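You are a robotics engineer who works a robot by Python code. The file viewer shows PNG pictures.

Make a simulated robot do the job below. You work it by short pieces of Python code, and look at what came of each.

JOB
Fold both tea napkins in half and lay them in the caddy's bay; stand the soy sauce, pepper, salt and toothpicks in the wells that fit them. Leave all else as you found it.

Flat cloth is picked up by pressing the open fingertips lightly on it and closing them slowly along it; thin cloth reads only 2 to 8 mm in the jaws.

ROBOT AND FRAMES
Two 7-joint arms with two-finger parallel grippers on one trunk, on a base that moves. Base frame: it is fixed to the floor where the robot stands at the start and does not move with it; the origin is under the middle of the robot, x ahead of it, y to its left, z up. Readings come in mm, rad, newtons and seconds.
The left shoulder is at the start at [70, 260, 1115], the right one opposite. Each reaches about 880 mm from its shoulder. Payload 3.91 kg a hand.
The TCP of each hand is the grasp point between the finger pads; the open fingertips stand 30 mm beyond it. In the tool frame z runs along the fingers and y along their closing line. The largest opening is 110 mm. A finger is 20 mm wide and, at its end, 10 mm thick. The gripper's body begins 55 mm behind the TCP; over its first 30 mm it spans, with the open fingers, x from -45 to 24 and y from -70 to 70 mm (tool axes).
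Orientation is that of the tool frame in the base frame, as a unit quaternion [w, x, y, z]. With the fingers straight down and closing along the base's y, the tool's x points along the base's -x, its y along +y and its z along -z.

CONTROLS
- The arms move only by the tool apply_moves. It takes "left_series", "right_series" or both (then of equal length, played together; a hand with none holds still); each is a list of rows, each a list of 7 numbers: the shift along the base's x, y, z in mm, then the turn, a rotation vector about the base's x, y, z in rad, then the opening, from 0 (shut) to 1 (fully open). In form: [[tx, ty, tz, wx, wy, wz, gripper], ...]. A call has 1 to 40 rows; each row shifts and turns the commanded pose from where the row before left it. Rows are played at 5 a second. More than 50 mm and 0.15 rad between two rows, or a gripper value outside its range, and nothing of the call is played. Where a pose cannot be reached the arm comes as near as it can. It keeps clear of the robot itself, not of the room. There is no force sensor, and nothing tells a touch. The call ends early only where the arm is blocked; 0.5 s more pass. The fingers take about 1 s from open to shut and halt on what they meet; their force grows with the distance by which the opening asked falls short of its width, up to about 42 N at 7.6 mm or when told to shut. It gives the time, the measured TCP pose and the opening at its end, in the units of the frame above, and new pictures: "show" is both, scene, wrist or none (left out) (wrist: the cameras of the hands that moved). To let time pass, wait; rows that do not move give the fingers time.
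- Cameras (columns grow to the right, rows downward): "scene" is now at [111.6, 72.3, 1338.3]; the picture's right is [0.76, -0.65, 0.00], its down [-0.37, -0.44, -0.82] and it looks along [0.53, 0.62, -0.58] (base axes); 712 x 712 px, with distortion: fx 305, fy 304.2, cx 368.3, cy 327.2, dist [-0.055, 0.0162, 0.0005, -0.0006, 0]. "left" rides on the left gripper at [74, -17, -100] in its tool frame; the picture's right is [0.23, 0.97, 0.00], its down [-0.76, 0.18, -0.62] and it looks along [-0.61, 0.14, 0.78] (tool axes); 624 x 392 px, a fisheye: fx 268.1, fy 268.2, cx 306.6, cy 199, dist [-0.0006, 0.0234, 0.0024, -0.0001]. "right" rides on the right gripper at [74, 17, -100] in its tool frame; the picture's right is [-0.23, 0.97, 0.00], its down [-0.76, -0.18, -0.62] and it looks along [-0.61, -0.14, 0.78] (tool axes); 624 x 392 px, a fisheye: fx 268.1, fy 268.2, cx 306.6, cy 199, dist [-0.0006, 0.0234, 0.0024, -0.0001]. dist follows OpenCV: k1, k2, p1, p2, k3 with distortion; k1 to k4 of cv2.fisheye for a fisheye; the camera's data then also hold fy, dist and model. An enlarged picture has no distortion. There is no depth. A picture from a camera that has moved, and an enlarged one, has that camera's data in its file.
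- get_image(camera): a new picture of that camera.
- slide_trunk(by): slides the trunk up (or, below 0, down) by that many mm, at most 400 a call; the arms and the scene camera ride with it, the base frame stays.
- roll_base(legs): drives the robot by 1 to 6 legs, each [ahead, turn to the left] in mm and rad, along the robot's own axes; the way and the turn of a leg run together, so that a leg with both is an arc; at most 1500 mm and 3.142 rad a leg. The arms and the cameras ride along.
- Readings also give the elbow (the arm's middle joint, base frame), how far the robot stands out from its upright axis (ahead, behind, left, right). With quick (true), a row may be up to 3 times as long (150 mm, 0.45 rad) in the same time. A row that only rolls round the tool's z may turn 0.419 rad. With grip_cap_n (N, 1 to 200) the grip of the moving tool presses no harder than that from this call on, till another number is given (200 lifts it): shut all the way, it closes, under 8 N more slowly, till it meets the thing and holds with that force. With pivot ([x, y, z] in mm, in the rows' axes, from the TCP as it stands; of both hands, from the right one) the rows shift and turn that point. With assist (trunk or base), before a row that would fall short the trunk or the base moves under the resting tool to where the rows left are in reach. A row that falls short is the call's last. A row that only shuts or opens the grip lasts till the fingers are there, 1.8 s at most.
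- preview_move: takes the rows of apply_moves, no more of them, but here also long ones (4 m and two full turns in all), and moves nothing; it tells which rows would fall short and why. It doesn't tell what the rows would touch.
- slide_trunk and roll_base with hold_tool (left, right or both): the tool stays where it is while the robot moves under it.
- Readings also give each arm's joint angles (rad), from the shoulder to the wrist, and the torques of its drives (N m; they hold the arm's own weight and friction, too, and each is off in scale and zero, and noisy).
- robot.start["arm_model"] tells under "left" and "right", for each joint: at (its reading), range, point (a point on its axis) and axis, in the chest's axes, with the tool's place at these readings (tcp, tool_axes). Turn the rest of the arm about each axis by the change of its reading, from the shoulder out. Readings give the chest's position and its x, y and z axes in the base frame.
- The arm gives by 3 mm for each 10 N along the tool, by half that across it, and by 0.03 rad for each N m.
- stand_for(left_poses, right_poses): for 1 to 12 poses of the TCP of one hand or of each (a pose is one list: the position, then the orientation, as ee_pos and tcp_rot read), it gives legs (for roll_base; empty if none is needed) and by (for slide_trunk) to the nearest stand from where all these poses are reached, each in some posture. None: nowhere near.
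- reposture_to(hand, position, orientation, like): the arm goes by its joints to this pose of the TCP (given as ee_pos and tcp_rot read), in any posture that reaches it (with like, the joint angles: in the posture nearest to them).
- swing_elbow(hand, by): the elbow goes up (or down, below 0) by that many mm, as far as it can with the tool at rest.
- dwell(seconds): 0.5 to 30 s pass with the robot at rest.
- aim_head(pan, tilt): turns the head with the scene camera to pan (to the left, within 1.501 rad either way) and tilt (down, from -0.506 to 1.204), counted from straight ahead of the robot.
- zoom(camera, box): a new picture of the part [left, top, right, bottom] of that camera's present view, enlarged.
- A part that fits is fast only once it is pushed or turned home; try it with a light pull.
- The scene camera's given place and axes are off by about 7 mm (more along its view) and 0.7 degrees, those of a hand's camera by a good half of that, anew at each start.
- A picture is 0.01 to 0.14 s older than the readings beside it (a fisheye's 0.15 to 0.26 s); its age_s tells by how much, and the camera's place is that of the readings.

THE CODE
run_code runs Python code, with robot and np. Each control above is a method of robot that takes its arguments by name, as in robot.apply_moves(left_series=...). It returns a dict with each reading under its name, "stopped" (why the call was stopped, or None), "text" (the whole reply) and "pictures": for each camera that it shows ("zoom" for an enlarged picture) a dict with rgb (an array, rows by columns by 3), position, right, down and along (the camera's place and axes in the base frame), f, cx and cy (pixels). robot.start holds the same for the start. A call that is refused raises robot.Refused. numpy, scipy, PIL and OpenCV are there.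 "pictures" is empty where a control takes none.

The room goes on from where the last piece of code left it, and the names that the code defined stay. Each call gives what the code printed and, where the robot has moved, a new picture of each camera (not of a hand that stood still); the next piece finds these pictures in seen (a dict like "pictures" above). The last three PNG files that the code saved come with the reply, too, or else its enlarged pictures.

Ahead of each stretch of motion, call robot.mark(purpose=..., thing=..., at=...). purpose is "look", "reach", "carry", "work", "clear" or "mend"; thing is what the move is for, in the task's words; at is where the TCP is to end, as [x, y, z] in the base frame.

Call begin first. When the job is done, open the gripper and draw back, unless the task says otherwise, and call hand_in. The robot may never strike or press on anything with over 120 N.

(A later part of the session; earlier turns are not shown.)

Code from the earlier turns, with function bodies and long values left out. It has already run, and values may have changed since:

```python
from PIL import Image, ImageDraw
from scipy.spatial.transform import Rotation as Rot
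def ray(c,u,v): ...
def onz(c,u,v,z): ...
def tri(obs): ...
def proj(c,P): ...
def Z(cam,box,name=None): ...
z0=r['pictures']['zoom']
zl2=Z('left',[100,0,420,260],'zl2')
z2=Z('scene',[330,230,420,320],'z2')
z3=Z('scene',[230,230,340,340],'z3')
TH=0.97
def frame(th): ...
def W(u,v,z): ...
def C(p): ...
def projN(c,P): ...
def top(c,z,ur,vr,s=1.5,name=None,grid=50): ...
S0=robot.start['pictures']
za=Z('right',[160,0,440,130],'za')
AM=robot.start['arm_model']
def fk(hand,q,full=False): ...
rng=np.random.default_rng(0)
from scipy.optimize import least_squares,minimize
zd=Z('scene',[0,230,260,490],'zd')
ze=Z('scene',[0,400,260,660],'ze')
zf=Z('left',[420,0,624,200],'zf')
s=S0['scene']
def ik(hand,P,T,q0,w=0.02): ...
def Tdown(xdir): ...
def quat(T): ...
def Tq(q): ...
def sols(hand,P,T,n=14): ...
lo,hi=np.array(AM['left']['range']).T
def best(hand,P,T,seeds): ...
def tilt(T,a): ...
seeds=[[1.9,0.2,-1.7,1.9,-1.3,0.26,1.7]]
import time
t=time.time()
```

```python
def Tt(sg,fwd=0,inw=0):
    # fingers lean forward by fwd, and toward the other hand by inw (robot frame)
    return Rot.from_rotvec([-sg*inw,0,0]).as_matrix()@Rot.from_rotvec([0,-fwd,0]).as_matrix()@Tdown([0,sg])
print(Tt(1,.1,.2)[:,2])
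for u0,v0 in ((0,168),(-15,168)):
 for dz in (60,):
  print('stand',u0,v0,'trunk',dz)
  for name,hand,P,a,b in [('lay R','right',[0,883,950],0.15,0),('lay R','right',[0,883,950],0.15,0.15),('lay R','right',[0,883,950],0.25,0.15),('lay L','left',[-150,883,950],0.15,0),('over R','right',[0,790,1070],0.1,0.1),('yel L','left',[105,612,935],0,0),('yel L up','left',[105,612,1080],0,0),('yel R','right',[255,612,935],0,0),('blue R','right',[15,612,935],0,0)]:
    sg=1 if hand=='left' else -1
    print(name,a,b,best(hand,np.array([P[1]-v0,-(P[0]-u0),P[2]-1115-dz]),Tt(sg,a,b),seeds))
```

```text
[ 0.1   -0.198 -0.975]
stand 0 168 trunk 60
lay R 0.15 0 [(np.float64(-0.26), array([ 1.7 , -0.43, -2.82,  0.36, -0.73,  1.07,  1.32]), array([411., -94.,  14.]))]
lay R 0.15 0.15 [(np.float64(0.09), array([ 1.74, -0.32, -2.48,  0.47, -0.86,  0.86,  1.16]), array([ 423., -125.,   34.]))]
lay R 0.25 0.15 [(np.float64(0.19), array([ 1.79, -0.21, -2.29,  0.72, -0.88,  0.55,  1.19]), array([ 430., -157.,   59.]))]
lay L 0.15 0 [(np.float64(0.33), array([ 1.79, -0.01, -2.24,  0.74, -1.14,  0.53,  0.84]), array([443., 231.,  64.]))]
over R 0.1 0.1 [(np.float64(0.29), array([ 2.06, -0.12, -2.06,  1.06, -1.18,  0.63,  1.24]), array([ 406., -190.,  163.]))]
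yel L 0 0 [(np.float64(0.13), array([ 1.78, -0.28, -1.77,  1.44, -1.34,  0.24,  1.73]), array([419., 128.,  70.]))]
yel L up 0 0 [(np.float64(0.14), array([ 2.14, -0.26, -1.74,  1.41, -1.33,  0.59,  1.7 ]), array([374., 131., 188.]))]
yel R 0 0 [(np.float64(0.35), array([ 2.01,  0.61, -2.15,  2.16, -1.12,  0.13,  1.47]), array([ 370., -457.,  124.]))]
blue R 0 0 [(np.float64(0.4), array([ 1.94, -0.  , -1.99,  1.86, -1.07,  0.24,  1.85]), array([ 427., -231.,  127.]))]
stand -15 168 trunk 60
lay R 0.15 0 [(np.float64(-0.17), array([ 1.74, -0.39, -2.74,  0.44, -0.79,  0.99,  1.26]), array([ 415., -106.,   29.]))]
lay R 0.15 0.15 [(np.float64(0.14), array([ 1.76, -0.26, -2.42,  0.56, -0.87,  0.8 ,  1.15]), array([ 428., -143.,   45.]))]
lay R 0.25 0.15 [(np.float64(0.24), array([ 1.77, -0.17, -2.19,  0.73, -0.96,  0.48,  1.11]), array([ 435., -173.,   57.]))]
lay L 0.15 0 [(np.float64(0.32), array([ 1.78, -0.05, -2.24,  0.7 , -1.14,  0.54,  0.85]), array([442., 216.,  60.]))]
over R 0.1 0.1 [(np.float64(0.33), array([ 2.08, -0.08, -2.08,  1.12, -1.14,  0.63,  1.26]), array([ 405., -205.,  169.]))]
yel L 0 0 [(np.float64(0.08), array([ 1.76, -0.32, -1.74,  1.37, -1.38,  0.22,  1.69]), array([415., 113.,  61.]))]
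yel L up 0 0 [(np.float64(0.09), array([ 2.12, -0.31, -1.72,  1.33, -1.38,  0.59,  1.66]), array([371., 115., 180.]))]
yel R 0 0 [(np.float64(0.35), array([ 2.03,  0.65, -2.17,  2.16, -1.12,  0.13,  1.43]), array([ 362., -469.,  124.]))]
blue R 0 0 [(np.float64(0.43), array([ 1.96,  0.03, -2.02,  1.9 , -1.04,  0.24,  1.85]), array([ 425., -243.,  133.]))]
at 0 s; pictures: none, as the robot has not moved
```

```python
u0,v0,dz=0,168,0
for name,hand,P,a,b in [('far R','right',[0,915,1040],0.4,0.12),('far L','left',[-150,915,1040],0.4,0),('end R','right',[0,805,950],0.25,0.1),('end L','left',[-150,805,950],0.25,0),('yel L','left',[105,612,935],0,0),('yel L up','left',[105,612,1060],0,0),('yel R','right',[255,612,935],0,0),('blue R','right',[15,612,935],0,0),('blue L','left',[-135,612,935],0,0)]:
    sg=1 if hand=='left' else -1
    print(name,a,b,best(hand,np.array([P[1]-v0,-(P[0]-u0),P[2]-1115-dz]),Tt(sg,a,b),seeds))
pre={'left':np.array([430,230,1110.]),'right':np.array([430,-150,1110.])}
qpre={}
for hand,sg in (('right',-1),('left',1)):
    b=best(hand,pre[hand]-[0,0,1115],Tt(sg),seeds)[0];print(hand,b);qpre[hand]=b[1]
    q0=np.array(robot.start[hand+'_joint angles'])
    for s_ in np.linspace(0,1,9):
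        P,T,pts,ax=fk(hand,q0+(b[1]-q0)*s_,True)
        print('  ',C(P+[0,0,1115]).round(),T[:,2].round(2),'elbow',C(pts[3]+[0,0,1115]).round())
c=S0['right']
for px in [(87,195),(70,255),(10,165),(210,215)]: print(px,C(onz(c,*px,903)).round(),C(onz(c,*px,1050)).round())
```

```text
far R 0.4 0.12 [(np.float64(0.09), array([ 1.99, -0.31, -2.47,  0.55, -0.86,  0.8 ,  1.23]), array([ 404., -127.,  122.]))]
far L 0.4 0 [(np.float64(0.35), array([ 2.03,  0.02, -2.21,  0.83, -1.11,  0.46,  0.89]), array([417., 244., 152.]))]
end R 0.25 0.1 [(np.float64(0.35), array([ 1.94, -0.05, -1.99,  1.21, -1.12,  0.29,  1.33]), array([ 425., -213.,  126.]))]
end L 0.25 0 [(np.float64(0.41), array([ 2.04,  0.22, -2.16,  1.47, -1.06,  0.27,  1.26]), array([411., 317., 156.]))]
yel L 0 0 [(np.float64(0.13), array([ 1.93, -0.27, -1.75,  1.46, -1.33,  0.38,  1.74]), array([405., 130., 122.]))]
yel L up 0 0 [(np.float64(0.13), array([ 2.23, -0.27, -1.76,  1.36, -1.34,  0.7 ,  1.65]), array([354., 129., 215.]))]
yel R 0 0 [(np.float64(0.34), array([ 2.18,  0.61, -2.15,  2.18, -1.13,  0.29,  1.48]), array([ 346., -457.,  171.]))]
blue R 0 0 [(np.float64(0.41), array([ 2.09,  0.01, -1.96,  1.88, -1.05,  0.38,  1.86]), array([ 405., -237.,  177.]))]
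blue L 0 0 [(np.float64(0.42), array([ 2.13,  0.31, -2.06,  2.1 , -1.05,  0.32,  1.74]), array([390., 349., 184.]))]
right (np.float64(0.41), array([ 2.56,  0.34, -2.08,  1.99, -1.06,  0.79,  1.62]), array([ 283., -360.,  298.]))
   [ 230.  216. 1193.] [-0.  0. -1.] elbow [ 333.  -27. 1440.]
   [ 261.  211. 1188.] [ 0.01  0.   -1.  ] elbow [ 348.  -40. 1439.]
   [ 291.  204. 1181.] [ 0.03  0.   -1.  ] elbow [ 362.  -53. 1438.]
   [ 321.  195. 1173.] [ 0.03  0.   -1.  ] elbow [ 376.  -66. 1436.]
   [ 349.  183. 1163.] [ 0.03  0.   -1.  ] elbow [ 389.  -80. 1433.]
   [ 375.  170. 1152.] [ 0.03 -0.   -1.  ] elbow [ 402.  -94. 1429.]
   [ 399.  155. 1139.] [ 0.02 -0.   -1.  ] elbow [ 415. -108. 1424.]
   [ 422.  138. 1125.] [ 0.01 -0.   -1.  ] elbow [ 427. -123. 1419.]
   [ 441.  119. 1110.] [-0.  0. -1.] elbow [ 438. -138. 1412.]
left (np.float64(0.34), array([ 2.62,  0.5 , -2.19,  2.05, -1.12,  0.78,  1.44]), array([257., 418., 291.]))
   [ 101.  615. 1099.] [ 0. -0. -1.] elbow [-134.  521. 1381.]
   [  17.  642. 1087.] [ 0.13 -0.2  -0.97] elbow [-251.  522. 1331.]
   [  -3.  634. 1038.] [ 0.22 -0.44 -0.87] elbow [-311.  535. 1241.]
   [ 44. 602. 996.] [ 0.21 -0.66 -0.72] elbow [-304.  564. 1154.]
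   [122. 550. 988.] [ 0.09 -0.78 -0.62] elbow [-241.  602. 1105.]
   [ 190.  486. 1009.] [-0.09 -0.77 -0.63] elbow [-152.  628. 1118.]
   [ 229.  432. 1037.] [-0.2  -0.62 -0.76] elbow [ -71.  626. 1190.]
   [ 238.  411. 1065.] [-0.17 -0.34 -0.92] elbow [ -24.  580. 1298.]
   [ 224.  431. 1110.] [-0.01 -0.01 -1.  ] elbow [ -25.  491. 1405.]
(87, 195) [ 629. -186.  903.] [ 453.  -45. 1050.]
(70, 255) [ 956. -342.  903.] [ 658. -143. 1050.]
(10, 165) [ 630. -476.  903.] [ 454. -227. 1050.]
(210, 215) [563. 132. 903.] [ 412.  153. 1050.]
at 0 s; pictures: none, as the robot has not moved
```

```python
def show(r,keys=('clock','left_ee_pos','left_tcp_rot','left_grip_width','left_joint angles','right_ee_pos','right_tcp_rot','right_grip_width','right_joint angles','robot x, y, heading','chest position','stopped')):
    for k in keys: print(k,r.get(k))
pre['right']=np.array([430,-120,1110.])
robot.mark(purpose='reach',thing='blue tea napkin',at=pre['right'].tolist())
r=robot.reposture_to(hand='right',position=pre['right'].tolist(),orientation=quat(Tt(-1)),like=[2.5,0.28,-2.0,1.99,-1.1,0.75,1.65])
show(r)
if not r['stopped']:
    robot.mark(purpose='reach',thing='blue tea napkin',at=pre['left'].tolist())
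    r=robot.reposture_to(hand='left',position=pre['left'].tolist(),orientation=quat(Tt(1)),like=[2.55,0.5,-2.1,2.05,-1.15,0.72,1.45])
    print(r['text'])
```

```text
clock 5.3
left_ee_pos [431.7, 452.0, 1096.5]
left_tcp_rot [0.0, 0.0, 1.0, 0.0]
left_grip_width 110.0
left_joint angles [-0.309, 2.402, 0.4, 1.873, -1.246, 0.724, 2.302]
right_ee_pos [430.0, -119.7, 1109.7]
right_tcp_rot [0.0, -0.706, 0.708, 0.001]
right_grip_width 110.0
right_joint angles [2.512, 0.286, -1.995, 1.955, -1.098, 0.785, 1.665]
robot x, y, heading [0.4, 1.9, -0.004]
chest position [-0.1, 0.5, 1115.3]
stopped None
clock: 11.4
left_ee_pos: [430.6, 231.3, 1109.3]
left_tcp_rot: [0.0, 0.708, 0.706, 0.001]
left_grip_width: 110.0
left_joint angles: [2.56, 0.529, -2.087, 2.042, -1.23, 0.754, 1.419]
left_joint torques: [18.31, -4.78, 4.94, -5.96, -0.03, -0.12, -0.13]
left_elbow: [271.6, 426.6, 1393.0]
right_ee_pos: [430.4, -119.7, 1110.4]
right_tcp_rot: [0.0, 0.707, -0.707, -0.001]
right_grip_width: 110.0
right_joint angles: [2.512, 0.286, -1.995, 1.953, -1.1, 0.785, 1.662]
right_joint torques: [16.57, 1.89, 7.11, -2.84, 0.07, 0.01, -0.05]
right_elbow: [299.4, -339.5, 1403.6]
trunk travel left (down, up): [-625.0, 315.0]
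robot x, y, heading: [0.4, 1.9, -0.004]
stands out: [500.0, 284.0, 504.0, 408.0]
chest position: [0.1, 0.6, 1115.4]
chest axes: [[1.0, 0.0, -0.0002], [0.0, 1.0, -0.0001], [0.0002, 0.0001, 1.0]]
head pan, tilt: [0.864, 0.613]
at 11 s; pictures: scene, right, left
```

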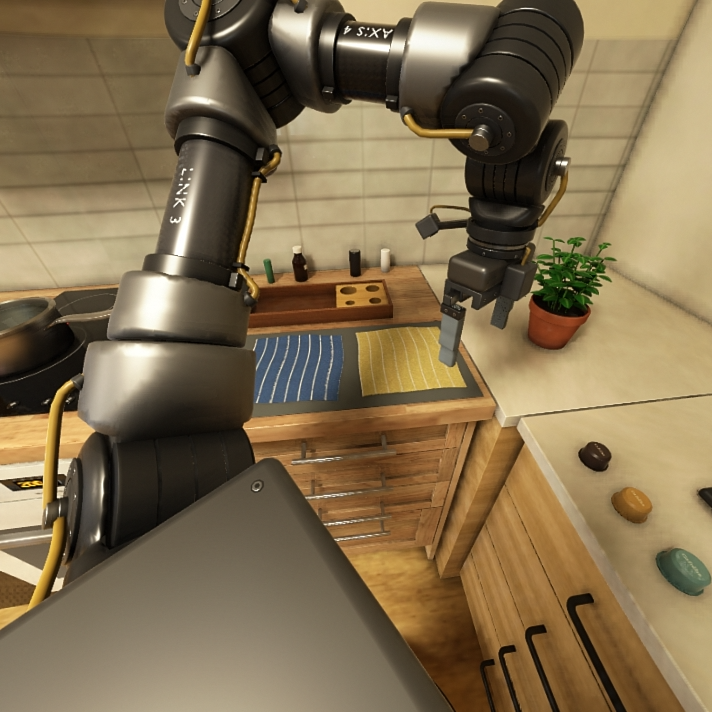

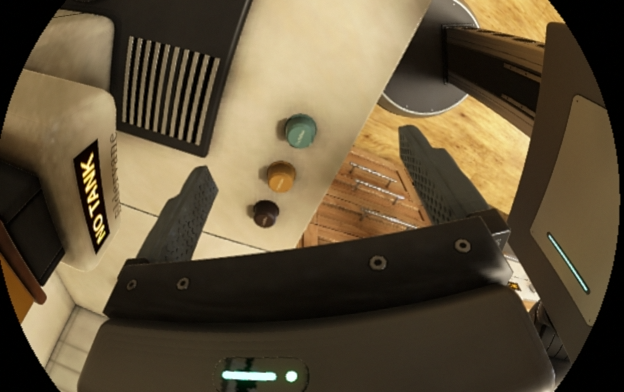

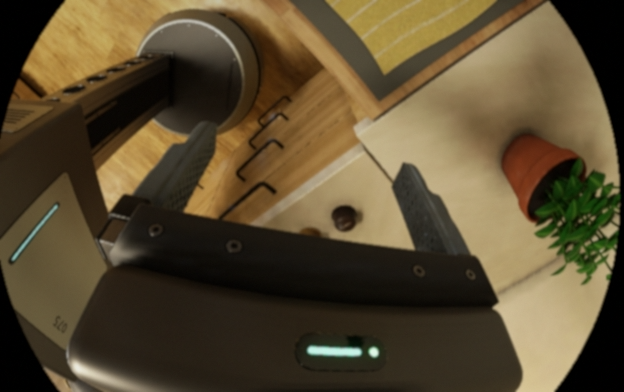

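```python
S1=dict(seen)
zg=Z('scene',[255,225,405,325],'zg')
zh=Z('right',[0,40,220,300],'zh')
c=S1['right']
for px in [(115,110),(112,200),(100,262),(208,155)]:
    print(px,[C(onz(c,*px,z)).round() for z in (930,1000,1100,1150)])
```

```text
(115, 110) [array([647., 236., 930.]), array([ 598.,  195., 1000.]), array([ 528.,  138., 1100.]), array([ 493.,  109., 1150.])]
(112, 200) [array([664., 398., 930.]), array([ 611.,  317., 1000.]), array([ 535.,  202., 1100.]), array([ 497.,  144., 1150.])]
(100, 262) [array([734., 616., 930.]), array([ 663.,  480., 1000.]), array([ 562.,  287., 1100.]), array([ 512.,  191., 1150.])]
(208, 155) [array([509., 261., 930.]), array([ 495.,  214., 1000.]), array([ 474.,  147., 1100.]), array([ 464.,  114., 1150.])]
at 11 s; pictures: zg.png, zh.png
```

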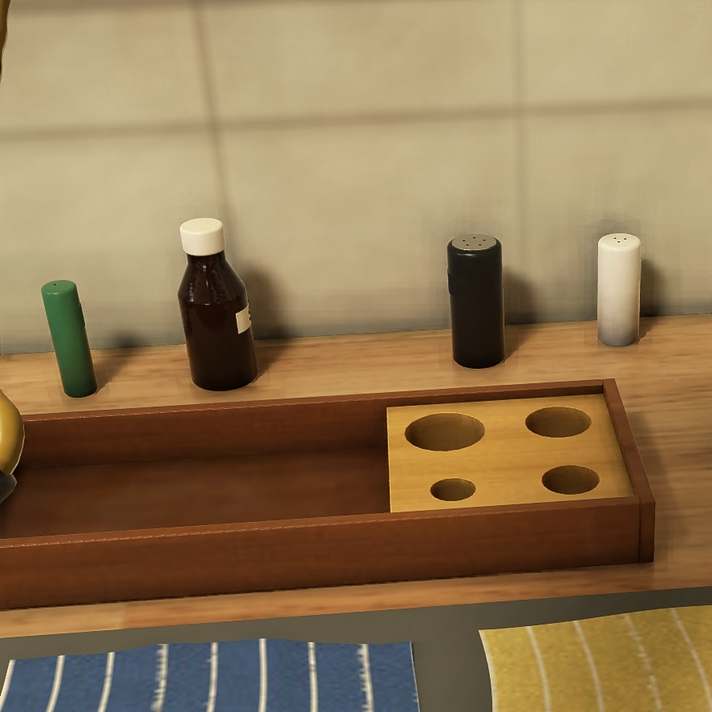

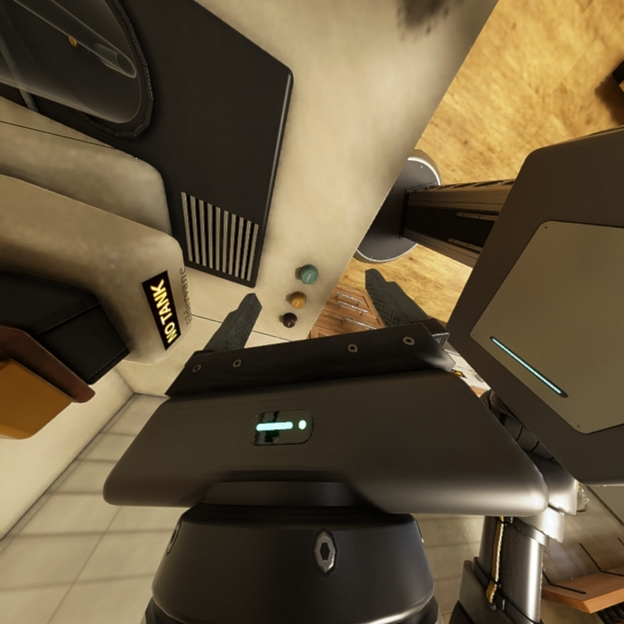

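```python
bz=[]
for zz in range(100,500,25):
    rr=[np.hypot(*onz(za,u,v,zz)[:2]) for u,v in [(408,20),(401,115),(370,200),(275,254),(175,205),(125,120),(105,50)]]
    bz.append((np.std(rr),zz,np.mean(rr)))
print(min(bz))
if min(bz)[1]<420:
    robot.mark(purpose='reach',thing='blue tea napkin',at=W(-230,595,1110).tolist())
    r=robot.roll_base(legs=[[0,0.974],[163,0]])
    print(r['text'])
    r=robot.aim_head(pan=0.0,tilt=0.70)
    show(r)
```

```text
(np.float64(5.616986246397475), 225, np.float64(237.28176673203447))
clock: 15.4
left_ee_pos: [142.2, 619.2, 1111.9]
left_tcp_rot: [0.0, 0.292, 0.957, 0.002]
left_grip_width: 110.0
left_joint angles: [2.56, 0.527, -2.086, 2.042, -1.232, 0.756, 1.428]
left_joint torques: [17.81, -4.26, 4.92, -5.92, 0.13, -0.12, -0.08]
left_elbow: [-107.3, 598.6, 1391.9]
right_ee_pos: [432.1, 423.0, 1110.9]
right_tcp_rot: [-0.001, 0.956, -0.294, 0.001]
right_grip_width: 110.0
right_joint angles: [2.512, 0.284, -1.993, 1.953, -1.101, 0.785, 1.662]
right_joint torques: [16.04, 2.16, 6.97, -2.69, 0.1, -0.1, 0.01]
right_elbow: [539.4, 193.5, 1407.9]
trunk travel left (down, up): [-625.0, 315.0]
robot x, y, heading: [88.2, 134.8, 0.979]
stands out: [498.0, 284.0, 504.0, 408.0]
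chest position: [91.1, 133.5, 1115.6]
chest axes: [[0.5625, 0.8268, 0.0025], [-0.8268, 0.5625, 0.0], [-0.0014, -0.002, 1.0]]
head pan, tilt: [0.864, 0.613]
clock 17.0
left_ee_pos [143.3, 621.1, 1108.4]
left_tcp_rot [-0.001, 0.292, 0.957, 0.0]
left_grip_width 110.0
left_joint angles [2.559, 0.527, -2.086, 2.042, -1.232, 0.756, 1.428]
right_ee_pos [433.3, 423.4, 1110.9]
right_tcp_rot [0.001, 0.956, -0.293, 0.0]
right_grip_width 110.0
right_joint angles [2.512, 0.286, -1.993, 1.953, -1.101, 0.785, 1.662]
robot x, y, heading [88.1, 134.8, 0.979]
chest position [91.3, 135.3, 1115.4]
stopped None
at 17 s; pictures: scene, right, left
```

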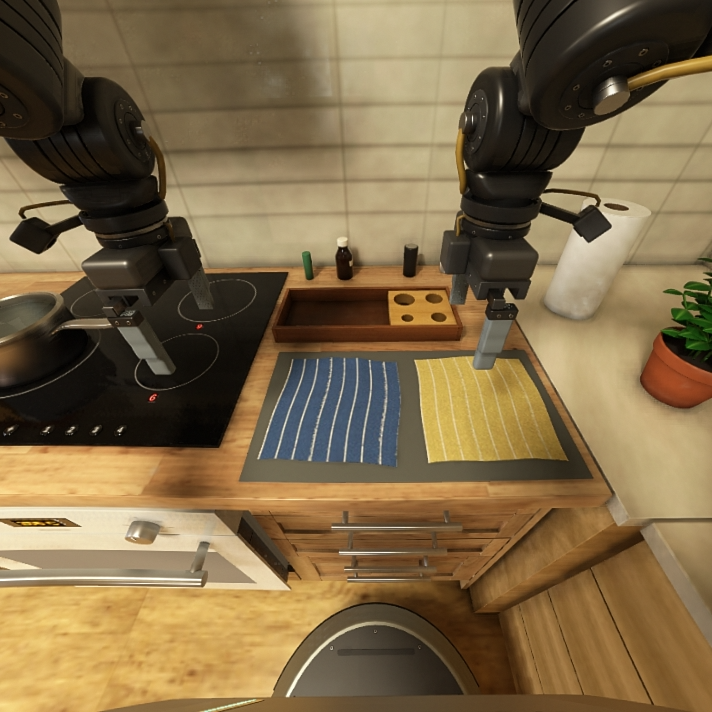

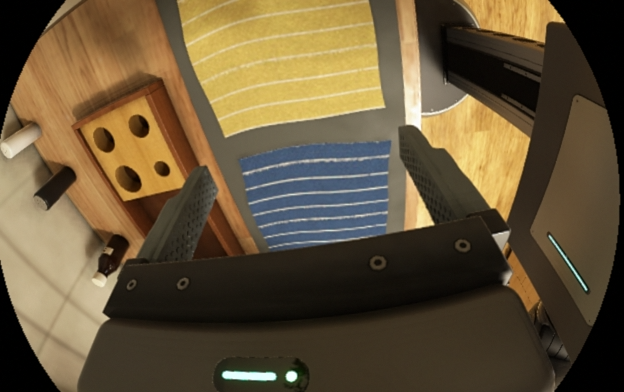

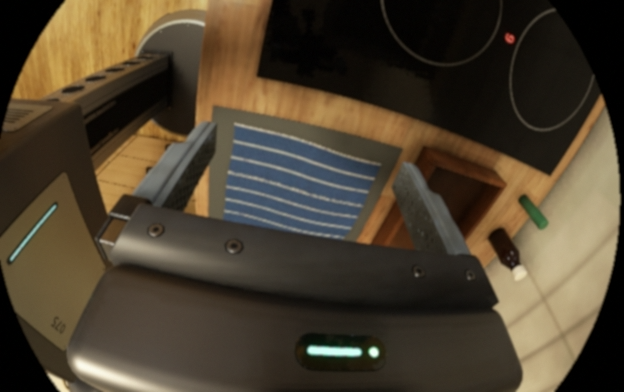

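```python
S2=dict(seen); R2=r
s2a=Z('scene',[230,220,600,500],'s2a')
r2a=Z('right',[130,0,420,260],'r2a')
l2a=Z('left',[190,80,440,270],'l2a')
for c in (s2a,r2a,l2a): print(c['f'],c['cx'],c['cy'])
```

```text
567.3 263.4 292.0
408.7 396.4 479.7
576.5 287.4 376.5
at 17 s; pictures: s2a.png, r2a.png, l2a.png
```

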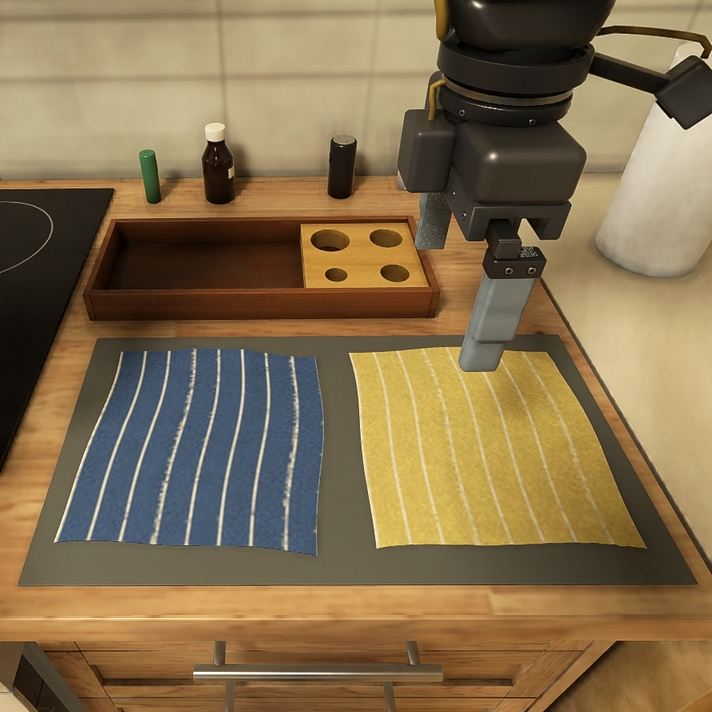

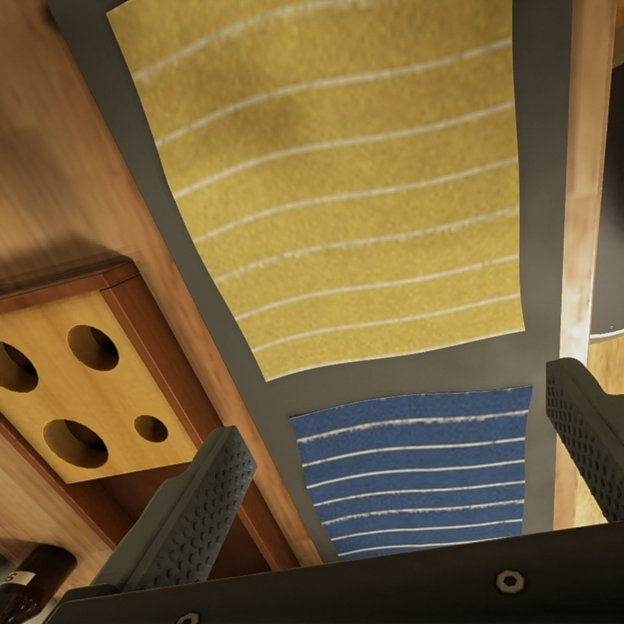

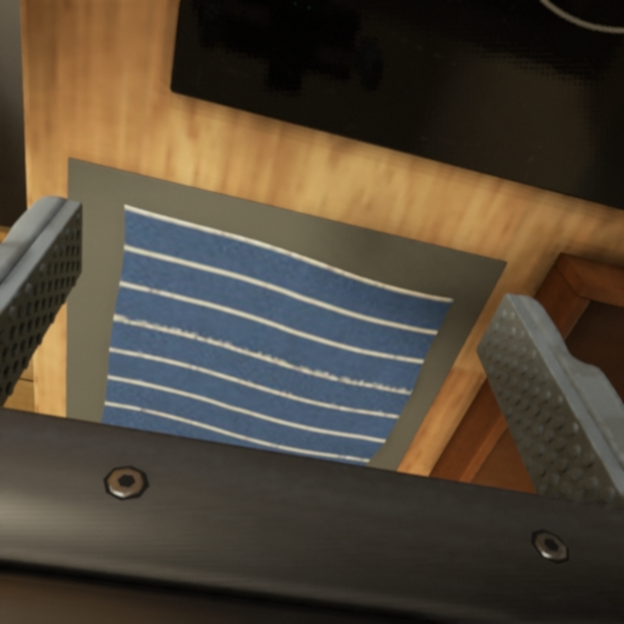

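```python
def toolpt(r,hand,p): return np.array(r[hand+'_ee_pos'])+Tq(r[hand+'_tcp_rot'])@np.array(p,float)
def marks(c,pts,col=(255,0,0)):
    I=Image.fromarray(c['rgb']);d=ImageDraw.Draw(I)
    for P in pts:
        u,v=proj(c,P);d.line([(u-4,v),(u+4,v)],fill=col);d.line([(u,v-4),(u,v+4)],fill=col)
    return I
def tips(r,hand):
    w=r[hand+'_grip_width']/2
    return [toolpt(r,hand,[x,s*(w+y),30]) for x in (10,-10) for s in (1,-1) for y in (0,10)]
def cat(ims,name):
    Wd=sum(i.size[0] for i in ims);H=max(i.size[1] for i in ims);O=Image.new('RGB',(Wd,H));x=0
    for i in ims:O.paste(i,(x,0));x+=i.size[0]
    O.save(name+'.png')
fl1=Z('left',[165,100,245,180]);fl2=Z('left',[370,145,450,225])
fr1=Z('right',[165,150,245,230]);fr2=Z('right',[375,105,455,185])
fs1=Z('scene',[110,280,230,400]);fs2=Z('scene',[415,270,535,390])
cat([marks(c,tips(R2,'left')) for c in (fl1,fl2)],'a')
cat([marks(c,tips(R2,'right')) for c in (fr1,fr2)],'b')
cat([marks(fs1,tips(R2,'left')),marks(fs2,tips(R2,'right'))],'c')
```

```text
at 17 s; pictures: a.png, b.png, c.png
```

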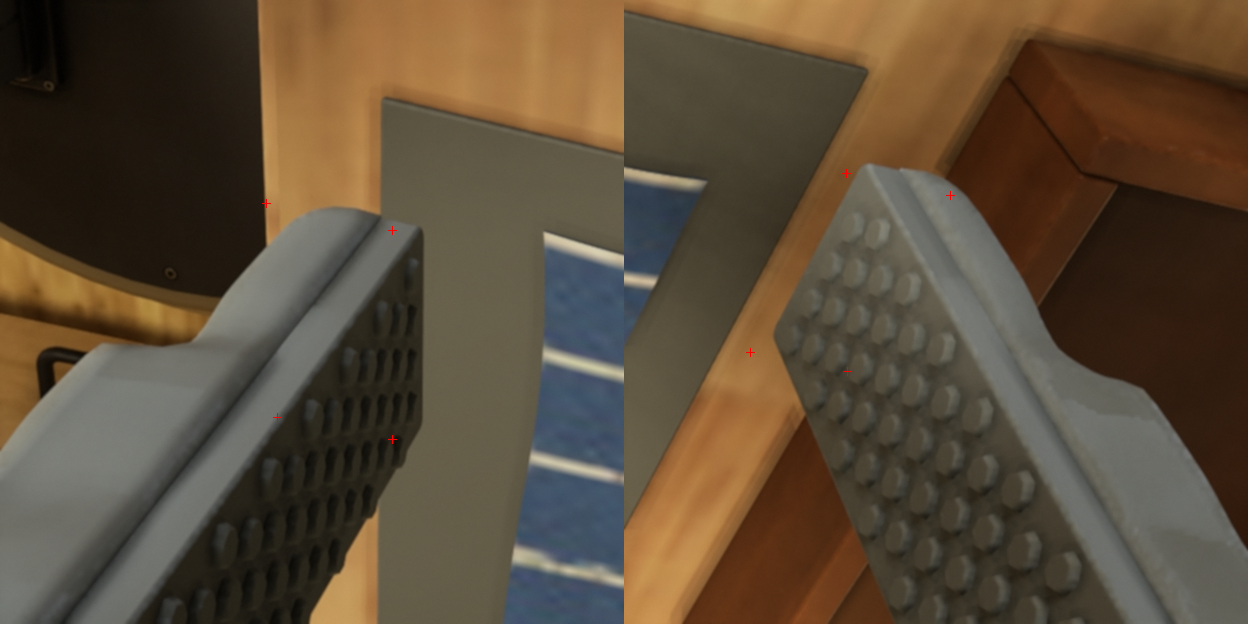

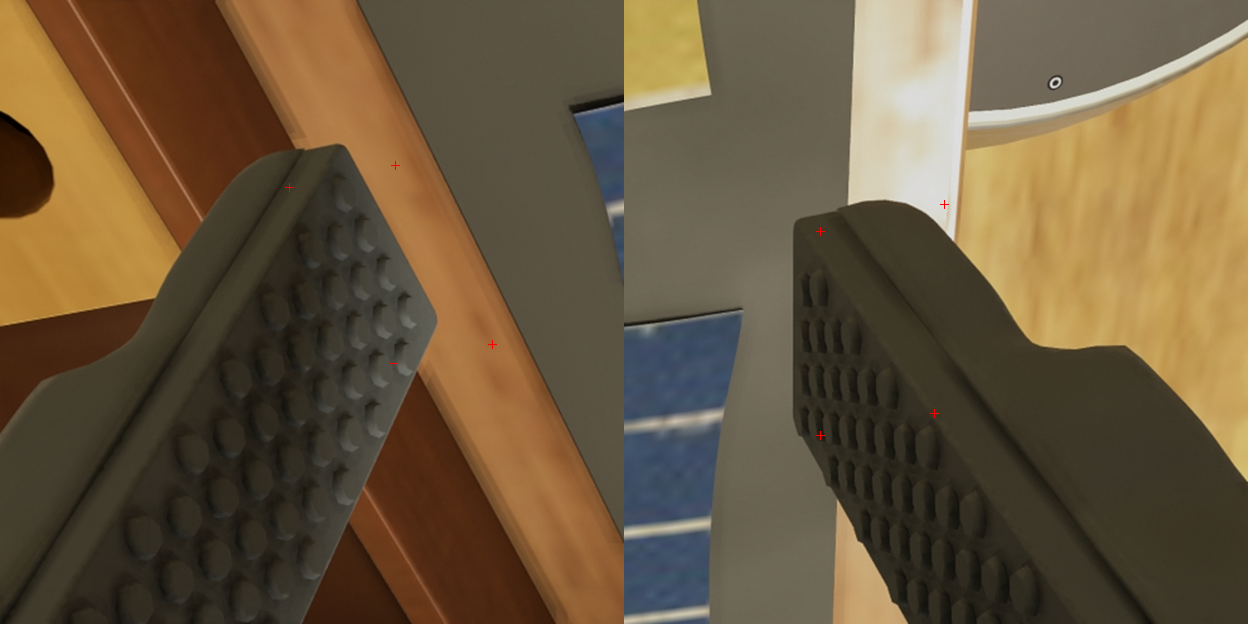

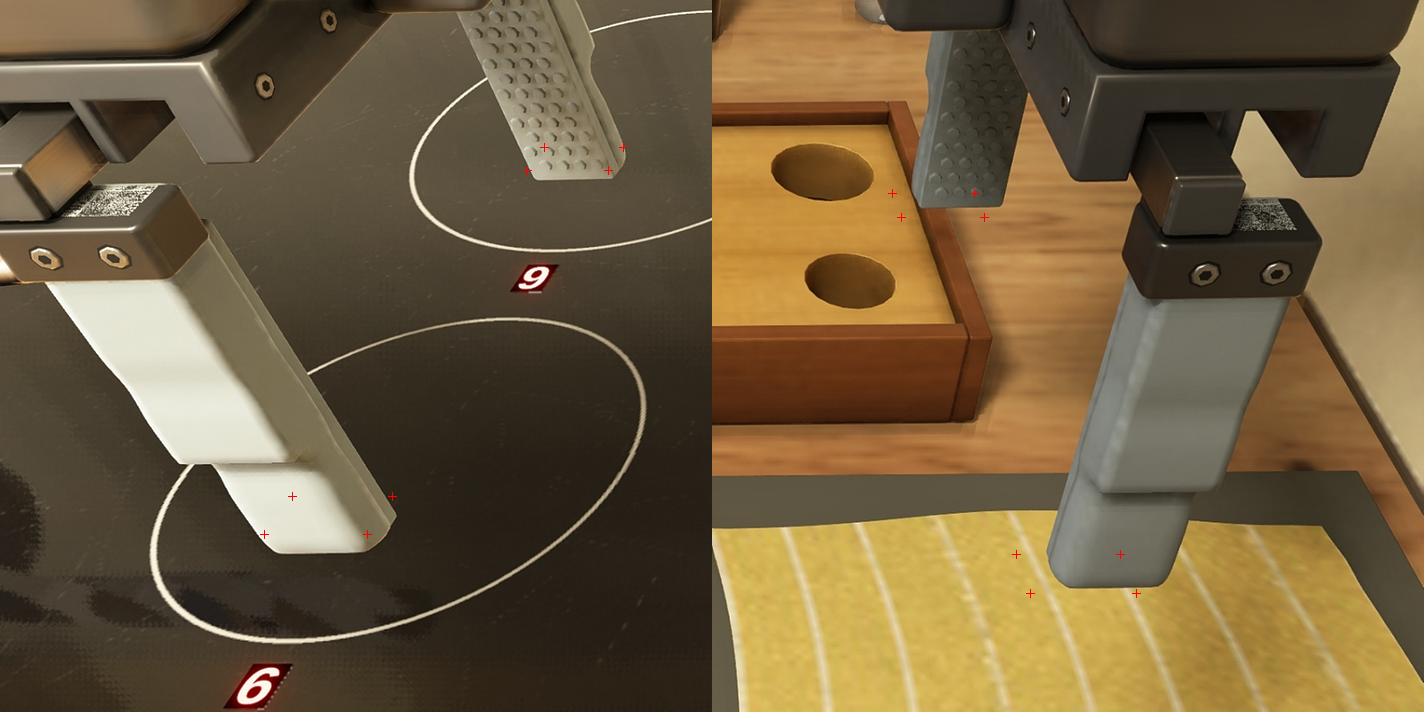

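```python
def corr(c,p):
    # p: 3 shift (mm, camera axes) + 3 turn (camera axes)
    M=np.c_[c['right'],c['down'],c['along']]
    u_,_,vt=np.linalg.svd(M);M=u_@vt
    M2=M@Rot.from_rotvec(p[3:]).as_matrix()
    d=dict(c);d['position']=np.array(c['position'])+M@p[:3];d['right'],d['down'],d['along']=M2.T
    return d
R0=robot.start
# (camera name, picture, epoch, {point: px})
OBS=[('scene',s2a,1,dict(mnl=(19,585),mnr=(697,583),mfl=(98,338),mfr=(557,335),bnl=(54,541),bnr=(317,555),bfl=(122,351),bfr=(316,357),ynl=(377,548),ynr=(647,548),yfl=(349,353),yfr=(547,353))),
('right',r2a,1,dict(yfl=(267,381),ynl=(525,330),yfr=(107,13),bfr=(290,417),bnr=(532,386))),
('left',l2a,1,dict(mnl=(69,157),mfl=(506,262),bnl=(126,206),bfl=(453,299))),
('left',fl1,1,dict(mnl=(384,98),bnl=(544,232))),('left',fl2,1,dict(mfl=(243,68),bfl=(83,180))),
('right',fr1,1,dict(bfr=(570,106))),('right',fr2,1,dict(ynl=(87,95),bnr=(119,309))),
('scene',fs2,1,dict(mfr=(645,471),yfr=(610,526))),
('scene',z0,0,dict(ynl=(362,535),ynr=(626,512),yfl=(346,376),yfr=(551,361),bnr=(302,546),bfr=(309,382),mnr=(669,536),mfr=(565,346),mfl=(69,381),bfl=(96,391))),
('left',zl2,0,dict(ynl=(345,145),ynr=(196,355),yfl=(521,374),yfr=(371,486),bnr=(390,62),bfr=(553,341),mnr=(158,351))),
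('left',zf,0,dict(mfl=(431,296),bfl=(385,304),yfl=(146,476),ynl=(19,311),bfr=(170,452))),
]
TIP=[('left',fl1,R2,'left',[((1,-1),(422,227)),((-1,-1),(423,422))]),('left',fl2,R2,'left',[((1,1),(240,163)),((-1,1),(149,338))]),
('right',fr1,R2,'right',[((1,-1),(345,144)),((-1,-1),(438,321))]),('right',fr2,R2,'right',[((1,1),(170,219)),((-1,1),(170,417))]),
('scene',fs1,R2,'left',[((1,1),(533,180)),((-1,1),(614,179)),((-1,-1),(397,518))]),
('scene',fs2,R2,'right',[((-1,-1),(209,208)),((1,-1),(291,207)),((-1,1),(335,553))]),
('scene',z2,R0,'left',[((1,1),(125,422)),((-1,1),(187,400)),((1,-1),(440,595))])]
def BA(OBS,TIP,verbose=True):
    names=sorted({k for o in OBS for k in o[3]})
    P0={}
    for n in names:
        o=[o for o in OBS if n in o[3]][0];P0[n]=onz(o[1],*o[3][n],903 if n[0] in 'mby' else 935)
    poses={}
    def pk(cam,c): return poses.setdefault((cam,)+tuple(np.round(c['position'],0)),len(poses))
    for o in OBS:pk(o[0],o[1])
    for o in TIP:pk(o[0],o[1])
    ci={'scene':0,'left':1,'right':2};n0=25+6*len(poses)
    def cam(x,cn,c): return corr(c,x[6*ci[cn]:6*ci[cn]+6]+x[25+6*pk(cn,c):31+6*pk(cn,c)])
    def f(x):
        res=[];P={n:x[n0+3*i:n0+3+3*i] for i,n in enumerate(names)}
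        od=x[18:21];Ro=Rot.from_rotvec([0,0,od[2]]).as_matrix()
        for cn,c,ep,d in OBS:
            cc=cam(x,cn,c)
            for n,px in d.items():
                Q=P[n] if ep else Ro@P[n]+[od[0],od[1],0]
                res+=list((proj(cc,Q)-px)/(0.8+c['f']*0.0005))
        for cn,c,r,h,L in TIP:
            cc=cam(x,cn,c)
            for (sx,sy),px in L:
                Q=toolpt(r,h,[sx*(10+x[21]),sy*(r[h+'_grip_width']/2+x[22]),30+x[23]])
                res+=list((proj(cc,Q)-px)/(c['f']*(0.002 if cn!='scene' else 0.0018)))
        nres=len(res)
        for k,s_ in enumerate((1,.6,.6)): res+=list(x[6*k:6*k+3]/(5*s_))+list(x[6*k+3:6*k+6]/(.009*s_))
        res+=list(od/[6,6,.01])+[x[21]/.7,(x[22]-.4)/.5,x[23]/.5]
        for j in range(len(poses)): res+=list(x[25+6*j:28+6*j]/.5)+list(x[28+6*j:31+6*j]/.0015)
        for n in names:
            if n[0]=='m':res.append((P[n][2]-x[24])/.2)
            if n[0] in 'by':res.append((P[n][2]-x[24]-1.5)/.7)
        a,b,c_,d=[P[k] for k in('mnl','mnr','mfr','mfl')]
        res+=list((a+c_-b-d)[:2]/.5)+[(np.linalg.norm(a-c_)-np.linalg.norm(b-d))/.5]
        f.n=nres
        return np.array(res)
    x0=np.r_[np.zeros(24),903,np.zeros(6*len(poses)),np.concatenate([P0[n] for n in names])]
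    sc=np.r_[np.tile([1,1,1,.002,.002,.002],3),1,1,.002,1,1,1,1,np.tile([1,1,1,.002,.002,.002],len(poses)),np.ones(3*len(names))]
    s=least_squares(f,x0,x_scale=sc,loss='soft_l1',f_scale=1.5,max_nfev=25)
    x=s.x;cov=np.linalg.inv(s.jac.T@s.jac)
    if verbose:
        print('rms',np.sqrt(np.mean(s.fun[:f.n]**2)),'max',np.abs(s.fun[:f.n]).max())
        for k in ci: print(k,x[6*ci[k]:6*ci[k]+3],x[6*ci[k]+3:6*ci[k]+6]*1000)
        print('odo',x[18:21],'tip',x[21:24],'mat z',x[24],'+-',np.sqrt(cov[24,24]))
    return {k:x[6*ci[k]:6*ci[k]+6] for k in ci},{n:x[n0+3*i:n0+3+3*i] for i,n in enumerate(names)},x[24]
CAL,PTS,ZM=BA(OBS,TIP)
for n,p in PTS.items(): print(n,C(p).round(1))
```

```text
rms 0.5970335886106443 max 2.159525597177702
scene [-1.794 -1.191  4.559] [-3.866 -4.512 15.202]
left [-1.248  1.535 -3.953] [-4.405 -7.703  0.768]
right [4.44  2.013 1.558] [  3.03   -4.004 -13.501]
odo [-0.338  0.157  0.   ] tip [-0.382  0.713  0.075] mat z 909.221467230295 +- 0.8581856520788314
bfl [-152.7  712.8  910.7]
bfr [ 43.8 701.9 910.2]
bnl [-166.   514.8  911.2]
bnr [ 30.7 502.7 911.1]
mfl [-182.3  733.5  909.2]
mfr [298.1 730.4 909.2]
mnl [-183.9  484.4  909.2]
mnr [296.4 481.2 909.2]
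yfl [ 78.3 706.3 910.8]
yfr [276.5 704.9 910.4]
ynl [ 75.1 507.7 911.4]
ynr [273.4 505.3 911.1]
at 17 s; pictures: none, as the robot has not moved
```

```python
def K(cam,c): return corr(c,CAL[cam])
def ZK(cam,box,name=None): return K(cam,Z(cam,box,name))
top(K('scene',s2a),911,(-220,330),(460,760),2,'t1',25)
cad=ZK('scene',[265,225,475,355],'cad')
cadr=ZK('right',[60,70,200,215],'cadr')
```

```text
at 17 s; pictures: t1.png, cad.png, cadr.png
```

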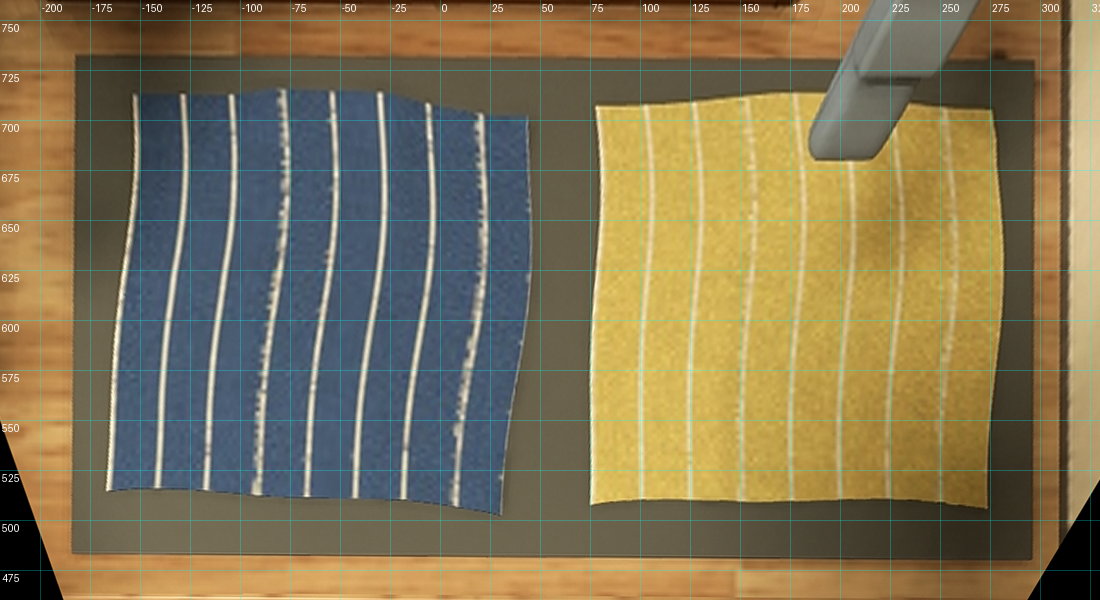

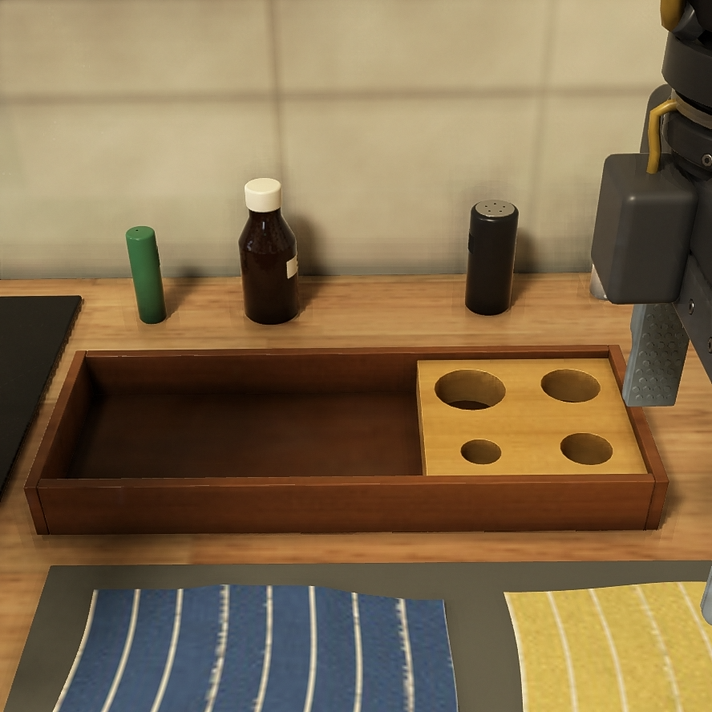

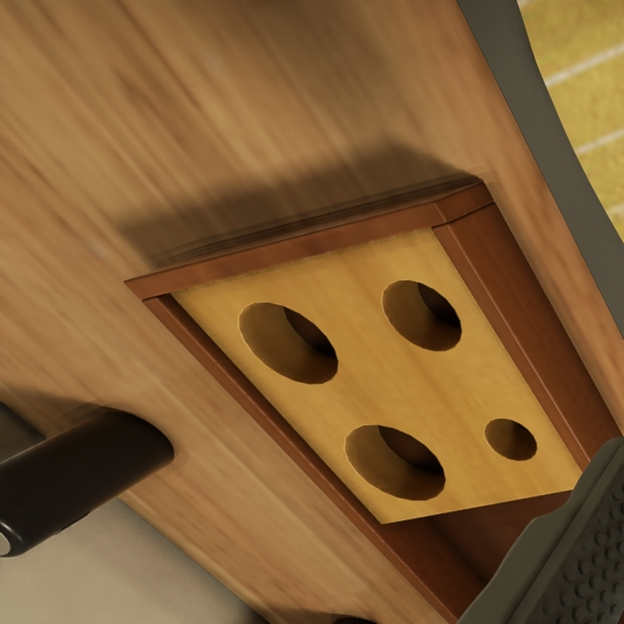

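```python
zgk=K('scene',zg);z3k=K('scene',z3);l2k=K('left',l2a);fl2k=K('left',fl2)
def T3(n,obs):
    p,e=tri(obs);print(n,C(p).round(1),e);return p
T3('top far right',[(cad,620,345),(cadr,124,282),(zgk,615,378)])
T3('top near right',[(cad,669,482),(cadr,438,200),(zgk,655,502)])
T3('bottom near right',[(cad,660,529),(cadr,484,182),(zgk,653,561)])
T3('block far left',[(cad,417,361),(cadr,381,523),(zgk,387,407)])
T3('top near left',[(cad,25,488),(z3k,60,558)])
T3('top far left',[(cad,76,351),(z3k,141,375)])
T3('bottom near left',[(cad,37,534),(z3k,84,639),(fl2k,405,40)])
T3('inner top near left',[(cad,40,479),(z3k,84,545),(fl2k,492,183)])
T3('well big',[(cad,470,389.5),(cadr,394,462),(zgk,444.5,431.5)])
T3('well 2',[(cad,570.5,385.5),(cadr,288,343),(zgk,558.5,421.5)])
T3('well 3',[(cad,586.5,448.5),(cadr,422,315),(zgk,570.5,479.5)])
T3('well 4',[(cad,481,451.5),(cadr,511,439),(zgk,453,489)])
T3('green top',[(cad,141,231),(zgk,59,285)])
T3('soy top',[(cad,262.5,185),(zgk,202,224)])
T3('pepper top',[(cad,495,208),(zgk,474,242)])
top(cad,947,(-220,220),(730,950),2.5,'t1',25);
```

```text
top far right [177.3 905.1 946.7] [1.2, 1.8, 0.7]
top near right [175.6 757.  947.6] [0.2, 0.0, 0.2]
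bottom near right [176.1 757.6 910.7] [1.2, 1.0, 0.7]
block far left [ 38.5 898.5 940.3] [1.1, 1.7, 0.7]
top near left [-196.4  761.   945.9] [0.2, 0.2]
top far left [-196.   906.2  946. ] [0.1, 0.1]
bottom near left [-196.   759.   911.1] [0.2, 0.7, 0.7]
inner top near left [-188.1  765.7  948.4] [0.2, 0.5, 0.3]
well big [ 71.5 865.  939.2] [1.0, 1.2, 0.4]
well 2 [138.2 867.5 939.4] [0.9, 1.1, 0.4]
well 3 [136.4 798.5 940.3] [0.5, 0.6, 0.3]
well 4 [ 71.9 795.7 941.3] [0.5, 0.9, 0.4]
green top [-163.5 1018.3  979.5] [0.2, 0.2]
soy top [ -69.9 1025.6 1011.4] [0.4, 0.4]
pepper top [ 102.8 1028.7  988.8] [0.2, 0.2]
at 17 s; pictures: t1.png
```

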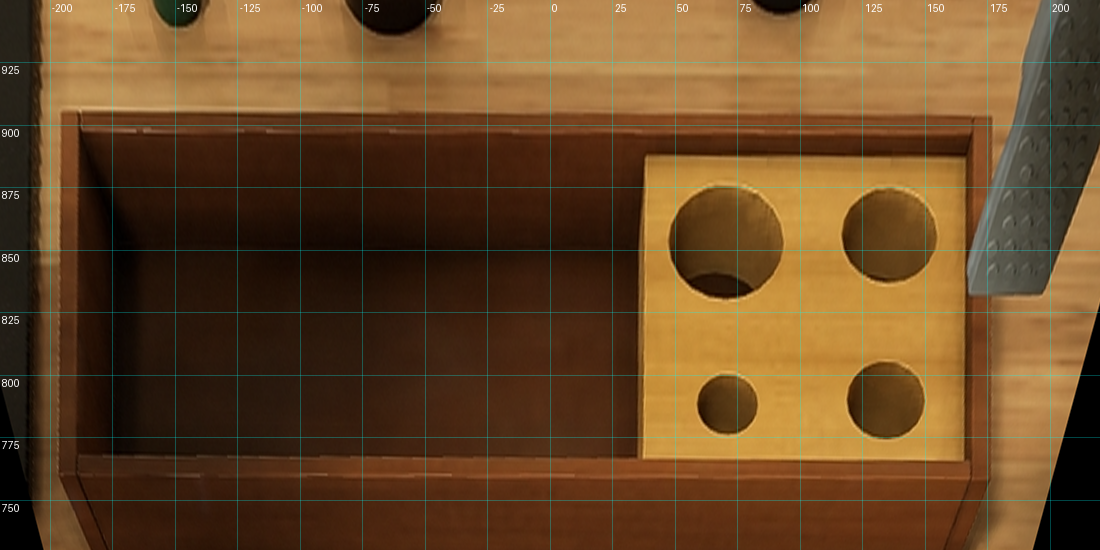

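```python
from scipy.spatial.transform import Slerp
from scipy.interpolate import PchipInterpolator
RB=Rot.from_rotvec([0,0,TH]).as_matrix()
def TH_(hand,fwd=0,inw=0,yaw=0):
    return Rot.from_rotvec([0,0,yaw]).as_matrix()@RB@Tt(1 if hand=='left' else -1,fwd,inw)
CMD={}
def sync(r,hands=('left','right'),g=None):
    for h in hands:
        CMD[h]=[np.array(r[h+'_ee_pos'],float),Tq(r[h+'_tcp_rot']),CMD[h][2] if h in CMD else 1.0]
def dense(start,keys,ease=True):
    # keys: (rows, P, T, grip); smooth curve through them
    ts=np.r_[0,np.cumsum([k[0] for k in keys])]
    Ps=np.array([start[0]]+[k[1] for k in keys]);gs=[start[2]]+[k[3] for k in keys]
    rv=np.array([Rot.from_matrix(T@start[1].T).as_rotvec() for T in [start[1]]+[k[2] for k in keys]])
    Y=np.c_[np.array([C(p) for p in Ps]),rv]
    t=np.arange(1,ts[-1]+1)
    if ease:
        f=PchipInterpolator(np.r_[-1,ts,ts[-1]+1],np.vstack([Y[0],Y,Y[-1]]));y=f(t)
    else: y=np.array([np.interp(t,ts,Y[:,i]) for i in range(6)]).T
    g=np.interp(t,ts,gs)
    return [[W(*y[i,:3]),Rot.from_rotvec(y[i,3:]).as_matrix()@start[1],float(g[i])] for i in range(len(t))]
def rows(start,D):
    out=[];p,T=start[0],start[1]
    for P,R_,g in D:
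        out.append([float(x) for x in np.r_[P-p,Rot.from_matrix(R_@T.T).as_rotvec(),np.clip(g,0,1)]]);p,T=P,R_
    return out
def go(left=None,right=None,ease=True,preview=False,**kw):
    a={};E={}
    for h,k in (('left',left),('right',right)):
        if k is not None:
            D=dense(CMD[h],k,ease);a[h+'_series']=rows(CMD[h],D);E[h]=D[-1]
            A=np.array(a[h+'_series'])
            if preview: print(h,len(A),'max step',np.linalg.norm(A[:,:3],axis=1).max().round(1),np.linalg.norm(A[:,3:6],axis=1).max().round(3))
    if preview:
        r=robot.preview_move(**a);print(r['text']);return r
    r=robot.apply_moves(**a,**kw)
    CMD.update(E)
    global LAST;LAST=r
    rep(r)
    return r
def rep(r):
    print('t',r['clock'],'stopped',r['stopped'])
    for h in ('left','right'):
        p=np.array(r[h+'_ee_pos']);e=Rot.from_matrix(Tq(r[h+'_tcp_rot'])@CMD[h][1].T).as_rotvec()
        print(' ',h,C(p).round(1),'err',C(p-CMD[h][0]).round(1),C(e).round(3),'w',r[h+'_grip_width'],'q',r[h+'_joint angles'],'tq',r[h+'_joint torques'])
rr=robot.get_image(camera='scene');print(rr.keys())
sync(R2)
g44=44/110;yb=-0.055
bL,bR=(-132,614.5),(13,606.5)
go(left=[(6,W(*bL,940),TH_('left',yaw=yb),g44),(4,W(*bL,1060),TH_('left',.1,yaw=yb),0),(8,W(-147.5,900,1055),TH_('left',.4,.0),0),(6,W(-147.5,800,955),TH_('left',.3,0),0)],
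   right=[(6,W(*bR,940),TH_('right',yaw=yb),g44),(4,W(*bR,1060),TH_('right',.1,yaw=yb),0),(8,W(-2.5,900,1055),TH_('right',.4,.12),0),(6,W(-2.5,800,955),TH_('right',.3,.08),0)],preview=True);
```

```text
dict_keys(['stopped', 'text', 'taken', 'pictures'])
left 24 max step 52.5 0.051
right 24 max step 54.0 0.055
every row is in reach
at 17 s; pictures: scene
```

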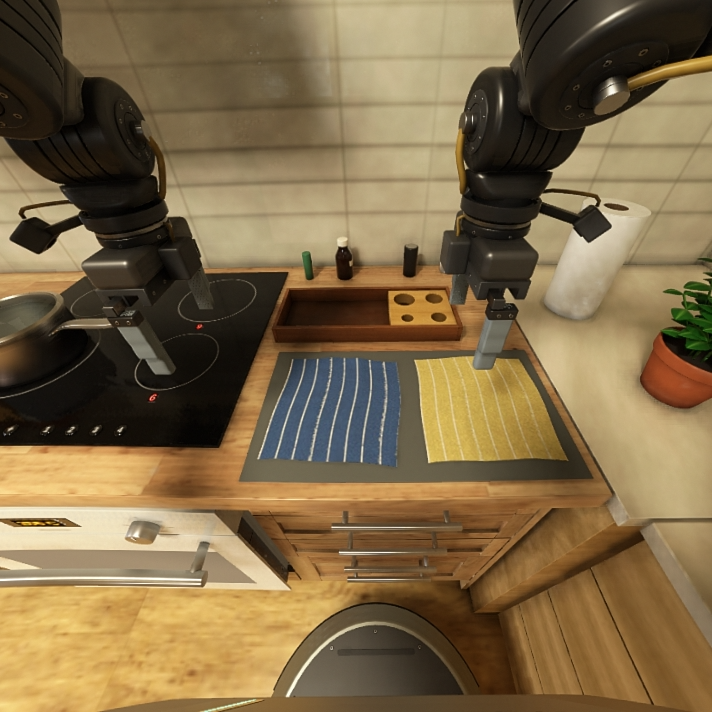

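```python
robot.mark(purpose='reach',thing='blue tea napkin',at=W(*bR,940).tolist())
r=go(left=[(5,W(bL[0]-12,bL[1]-2,1000),TH_('left',yaw=yb),g44),(3,W(*bL,953),TH_('left',yaw=yb),g44)],
   right=[(5,W(bR[0]+12,bR[1]-2,1000),TH_('right',yaw=yb),g44),(3,W(*bR,953),TH_('right',yaw=yb),g44)])
```

```text
t 19.0 stopped None
  left [-131.8  613.8  954.8] err [ 0.2 -0.7  1.8] [-0.004  0.001  0.002] w 44.1 q [2.178, 0.293, -2.058, 2.061, -1.042, 0.382, 1.67] tq [22.46, -1.65, 4.8, -3.23, 0.02, -0.1, -0.07]
  right [ 12.4 606.9 952.5] err [-0.6  0.4 -0.5] [-0.001 -0.002 -0.002] w 44.2 q [2.162, 0.003, -2.0, 1.885, -0.99, 0.44, 1.943] tq [19.83, 5.93, 8.14, -1.43, 0.11, -0.08, 0.0]
at 19 s; pictures: scene, right, left
```

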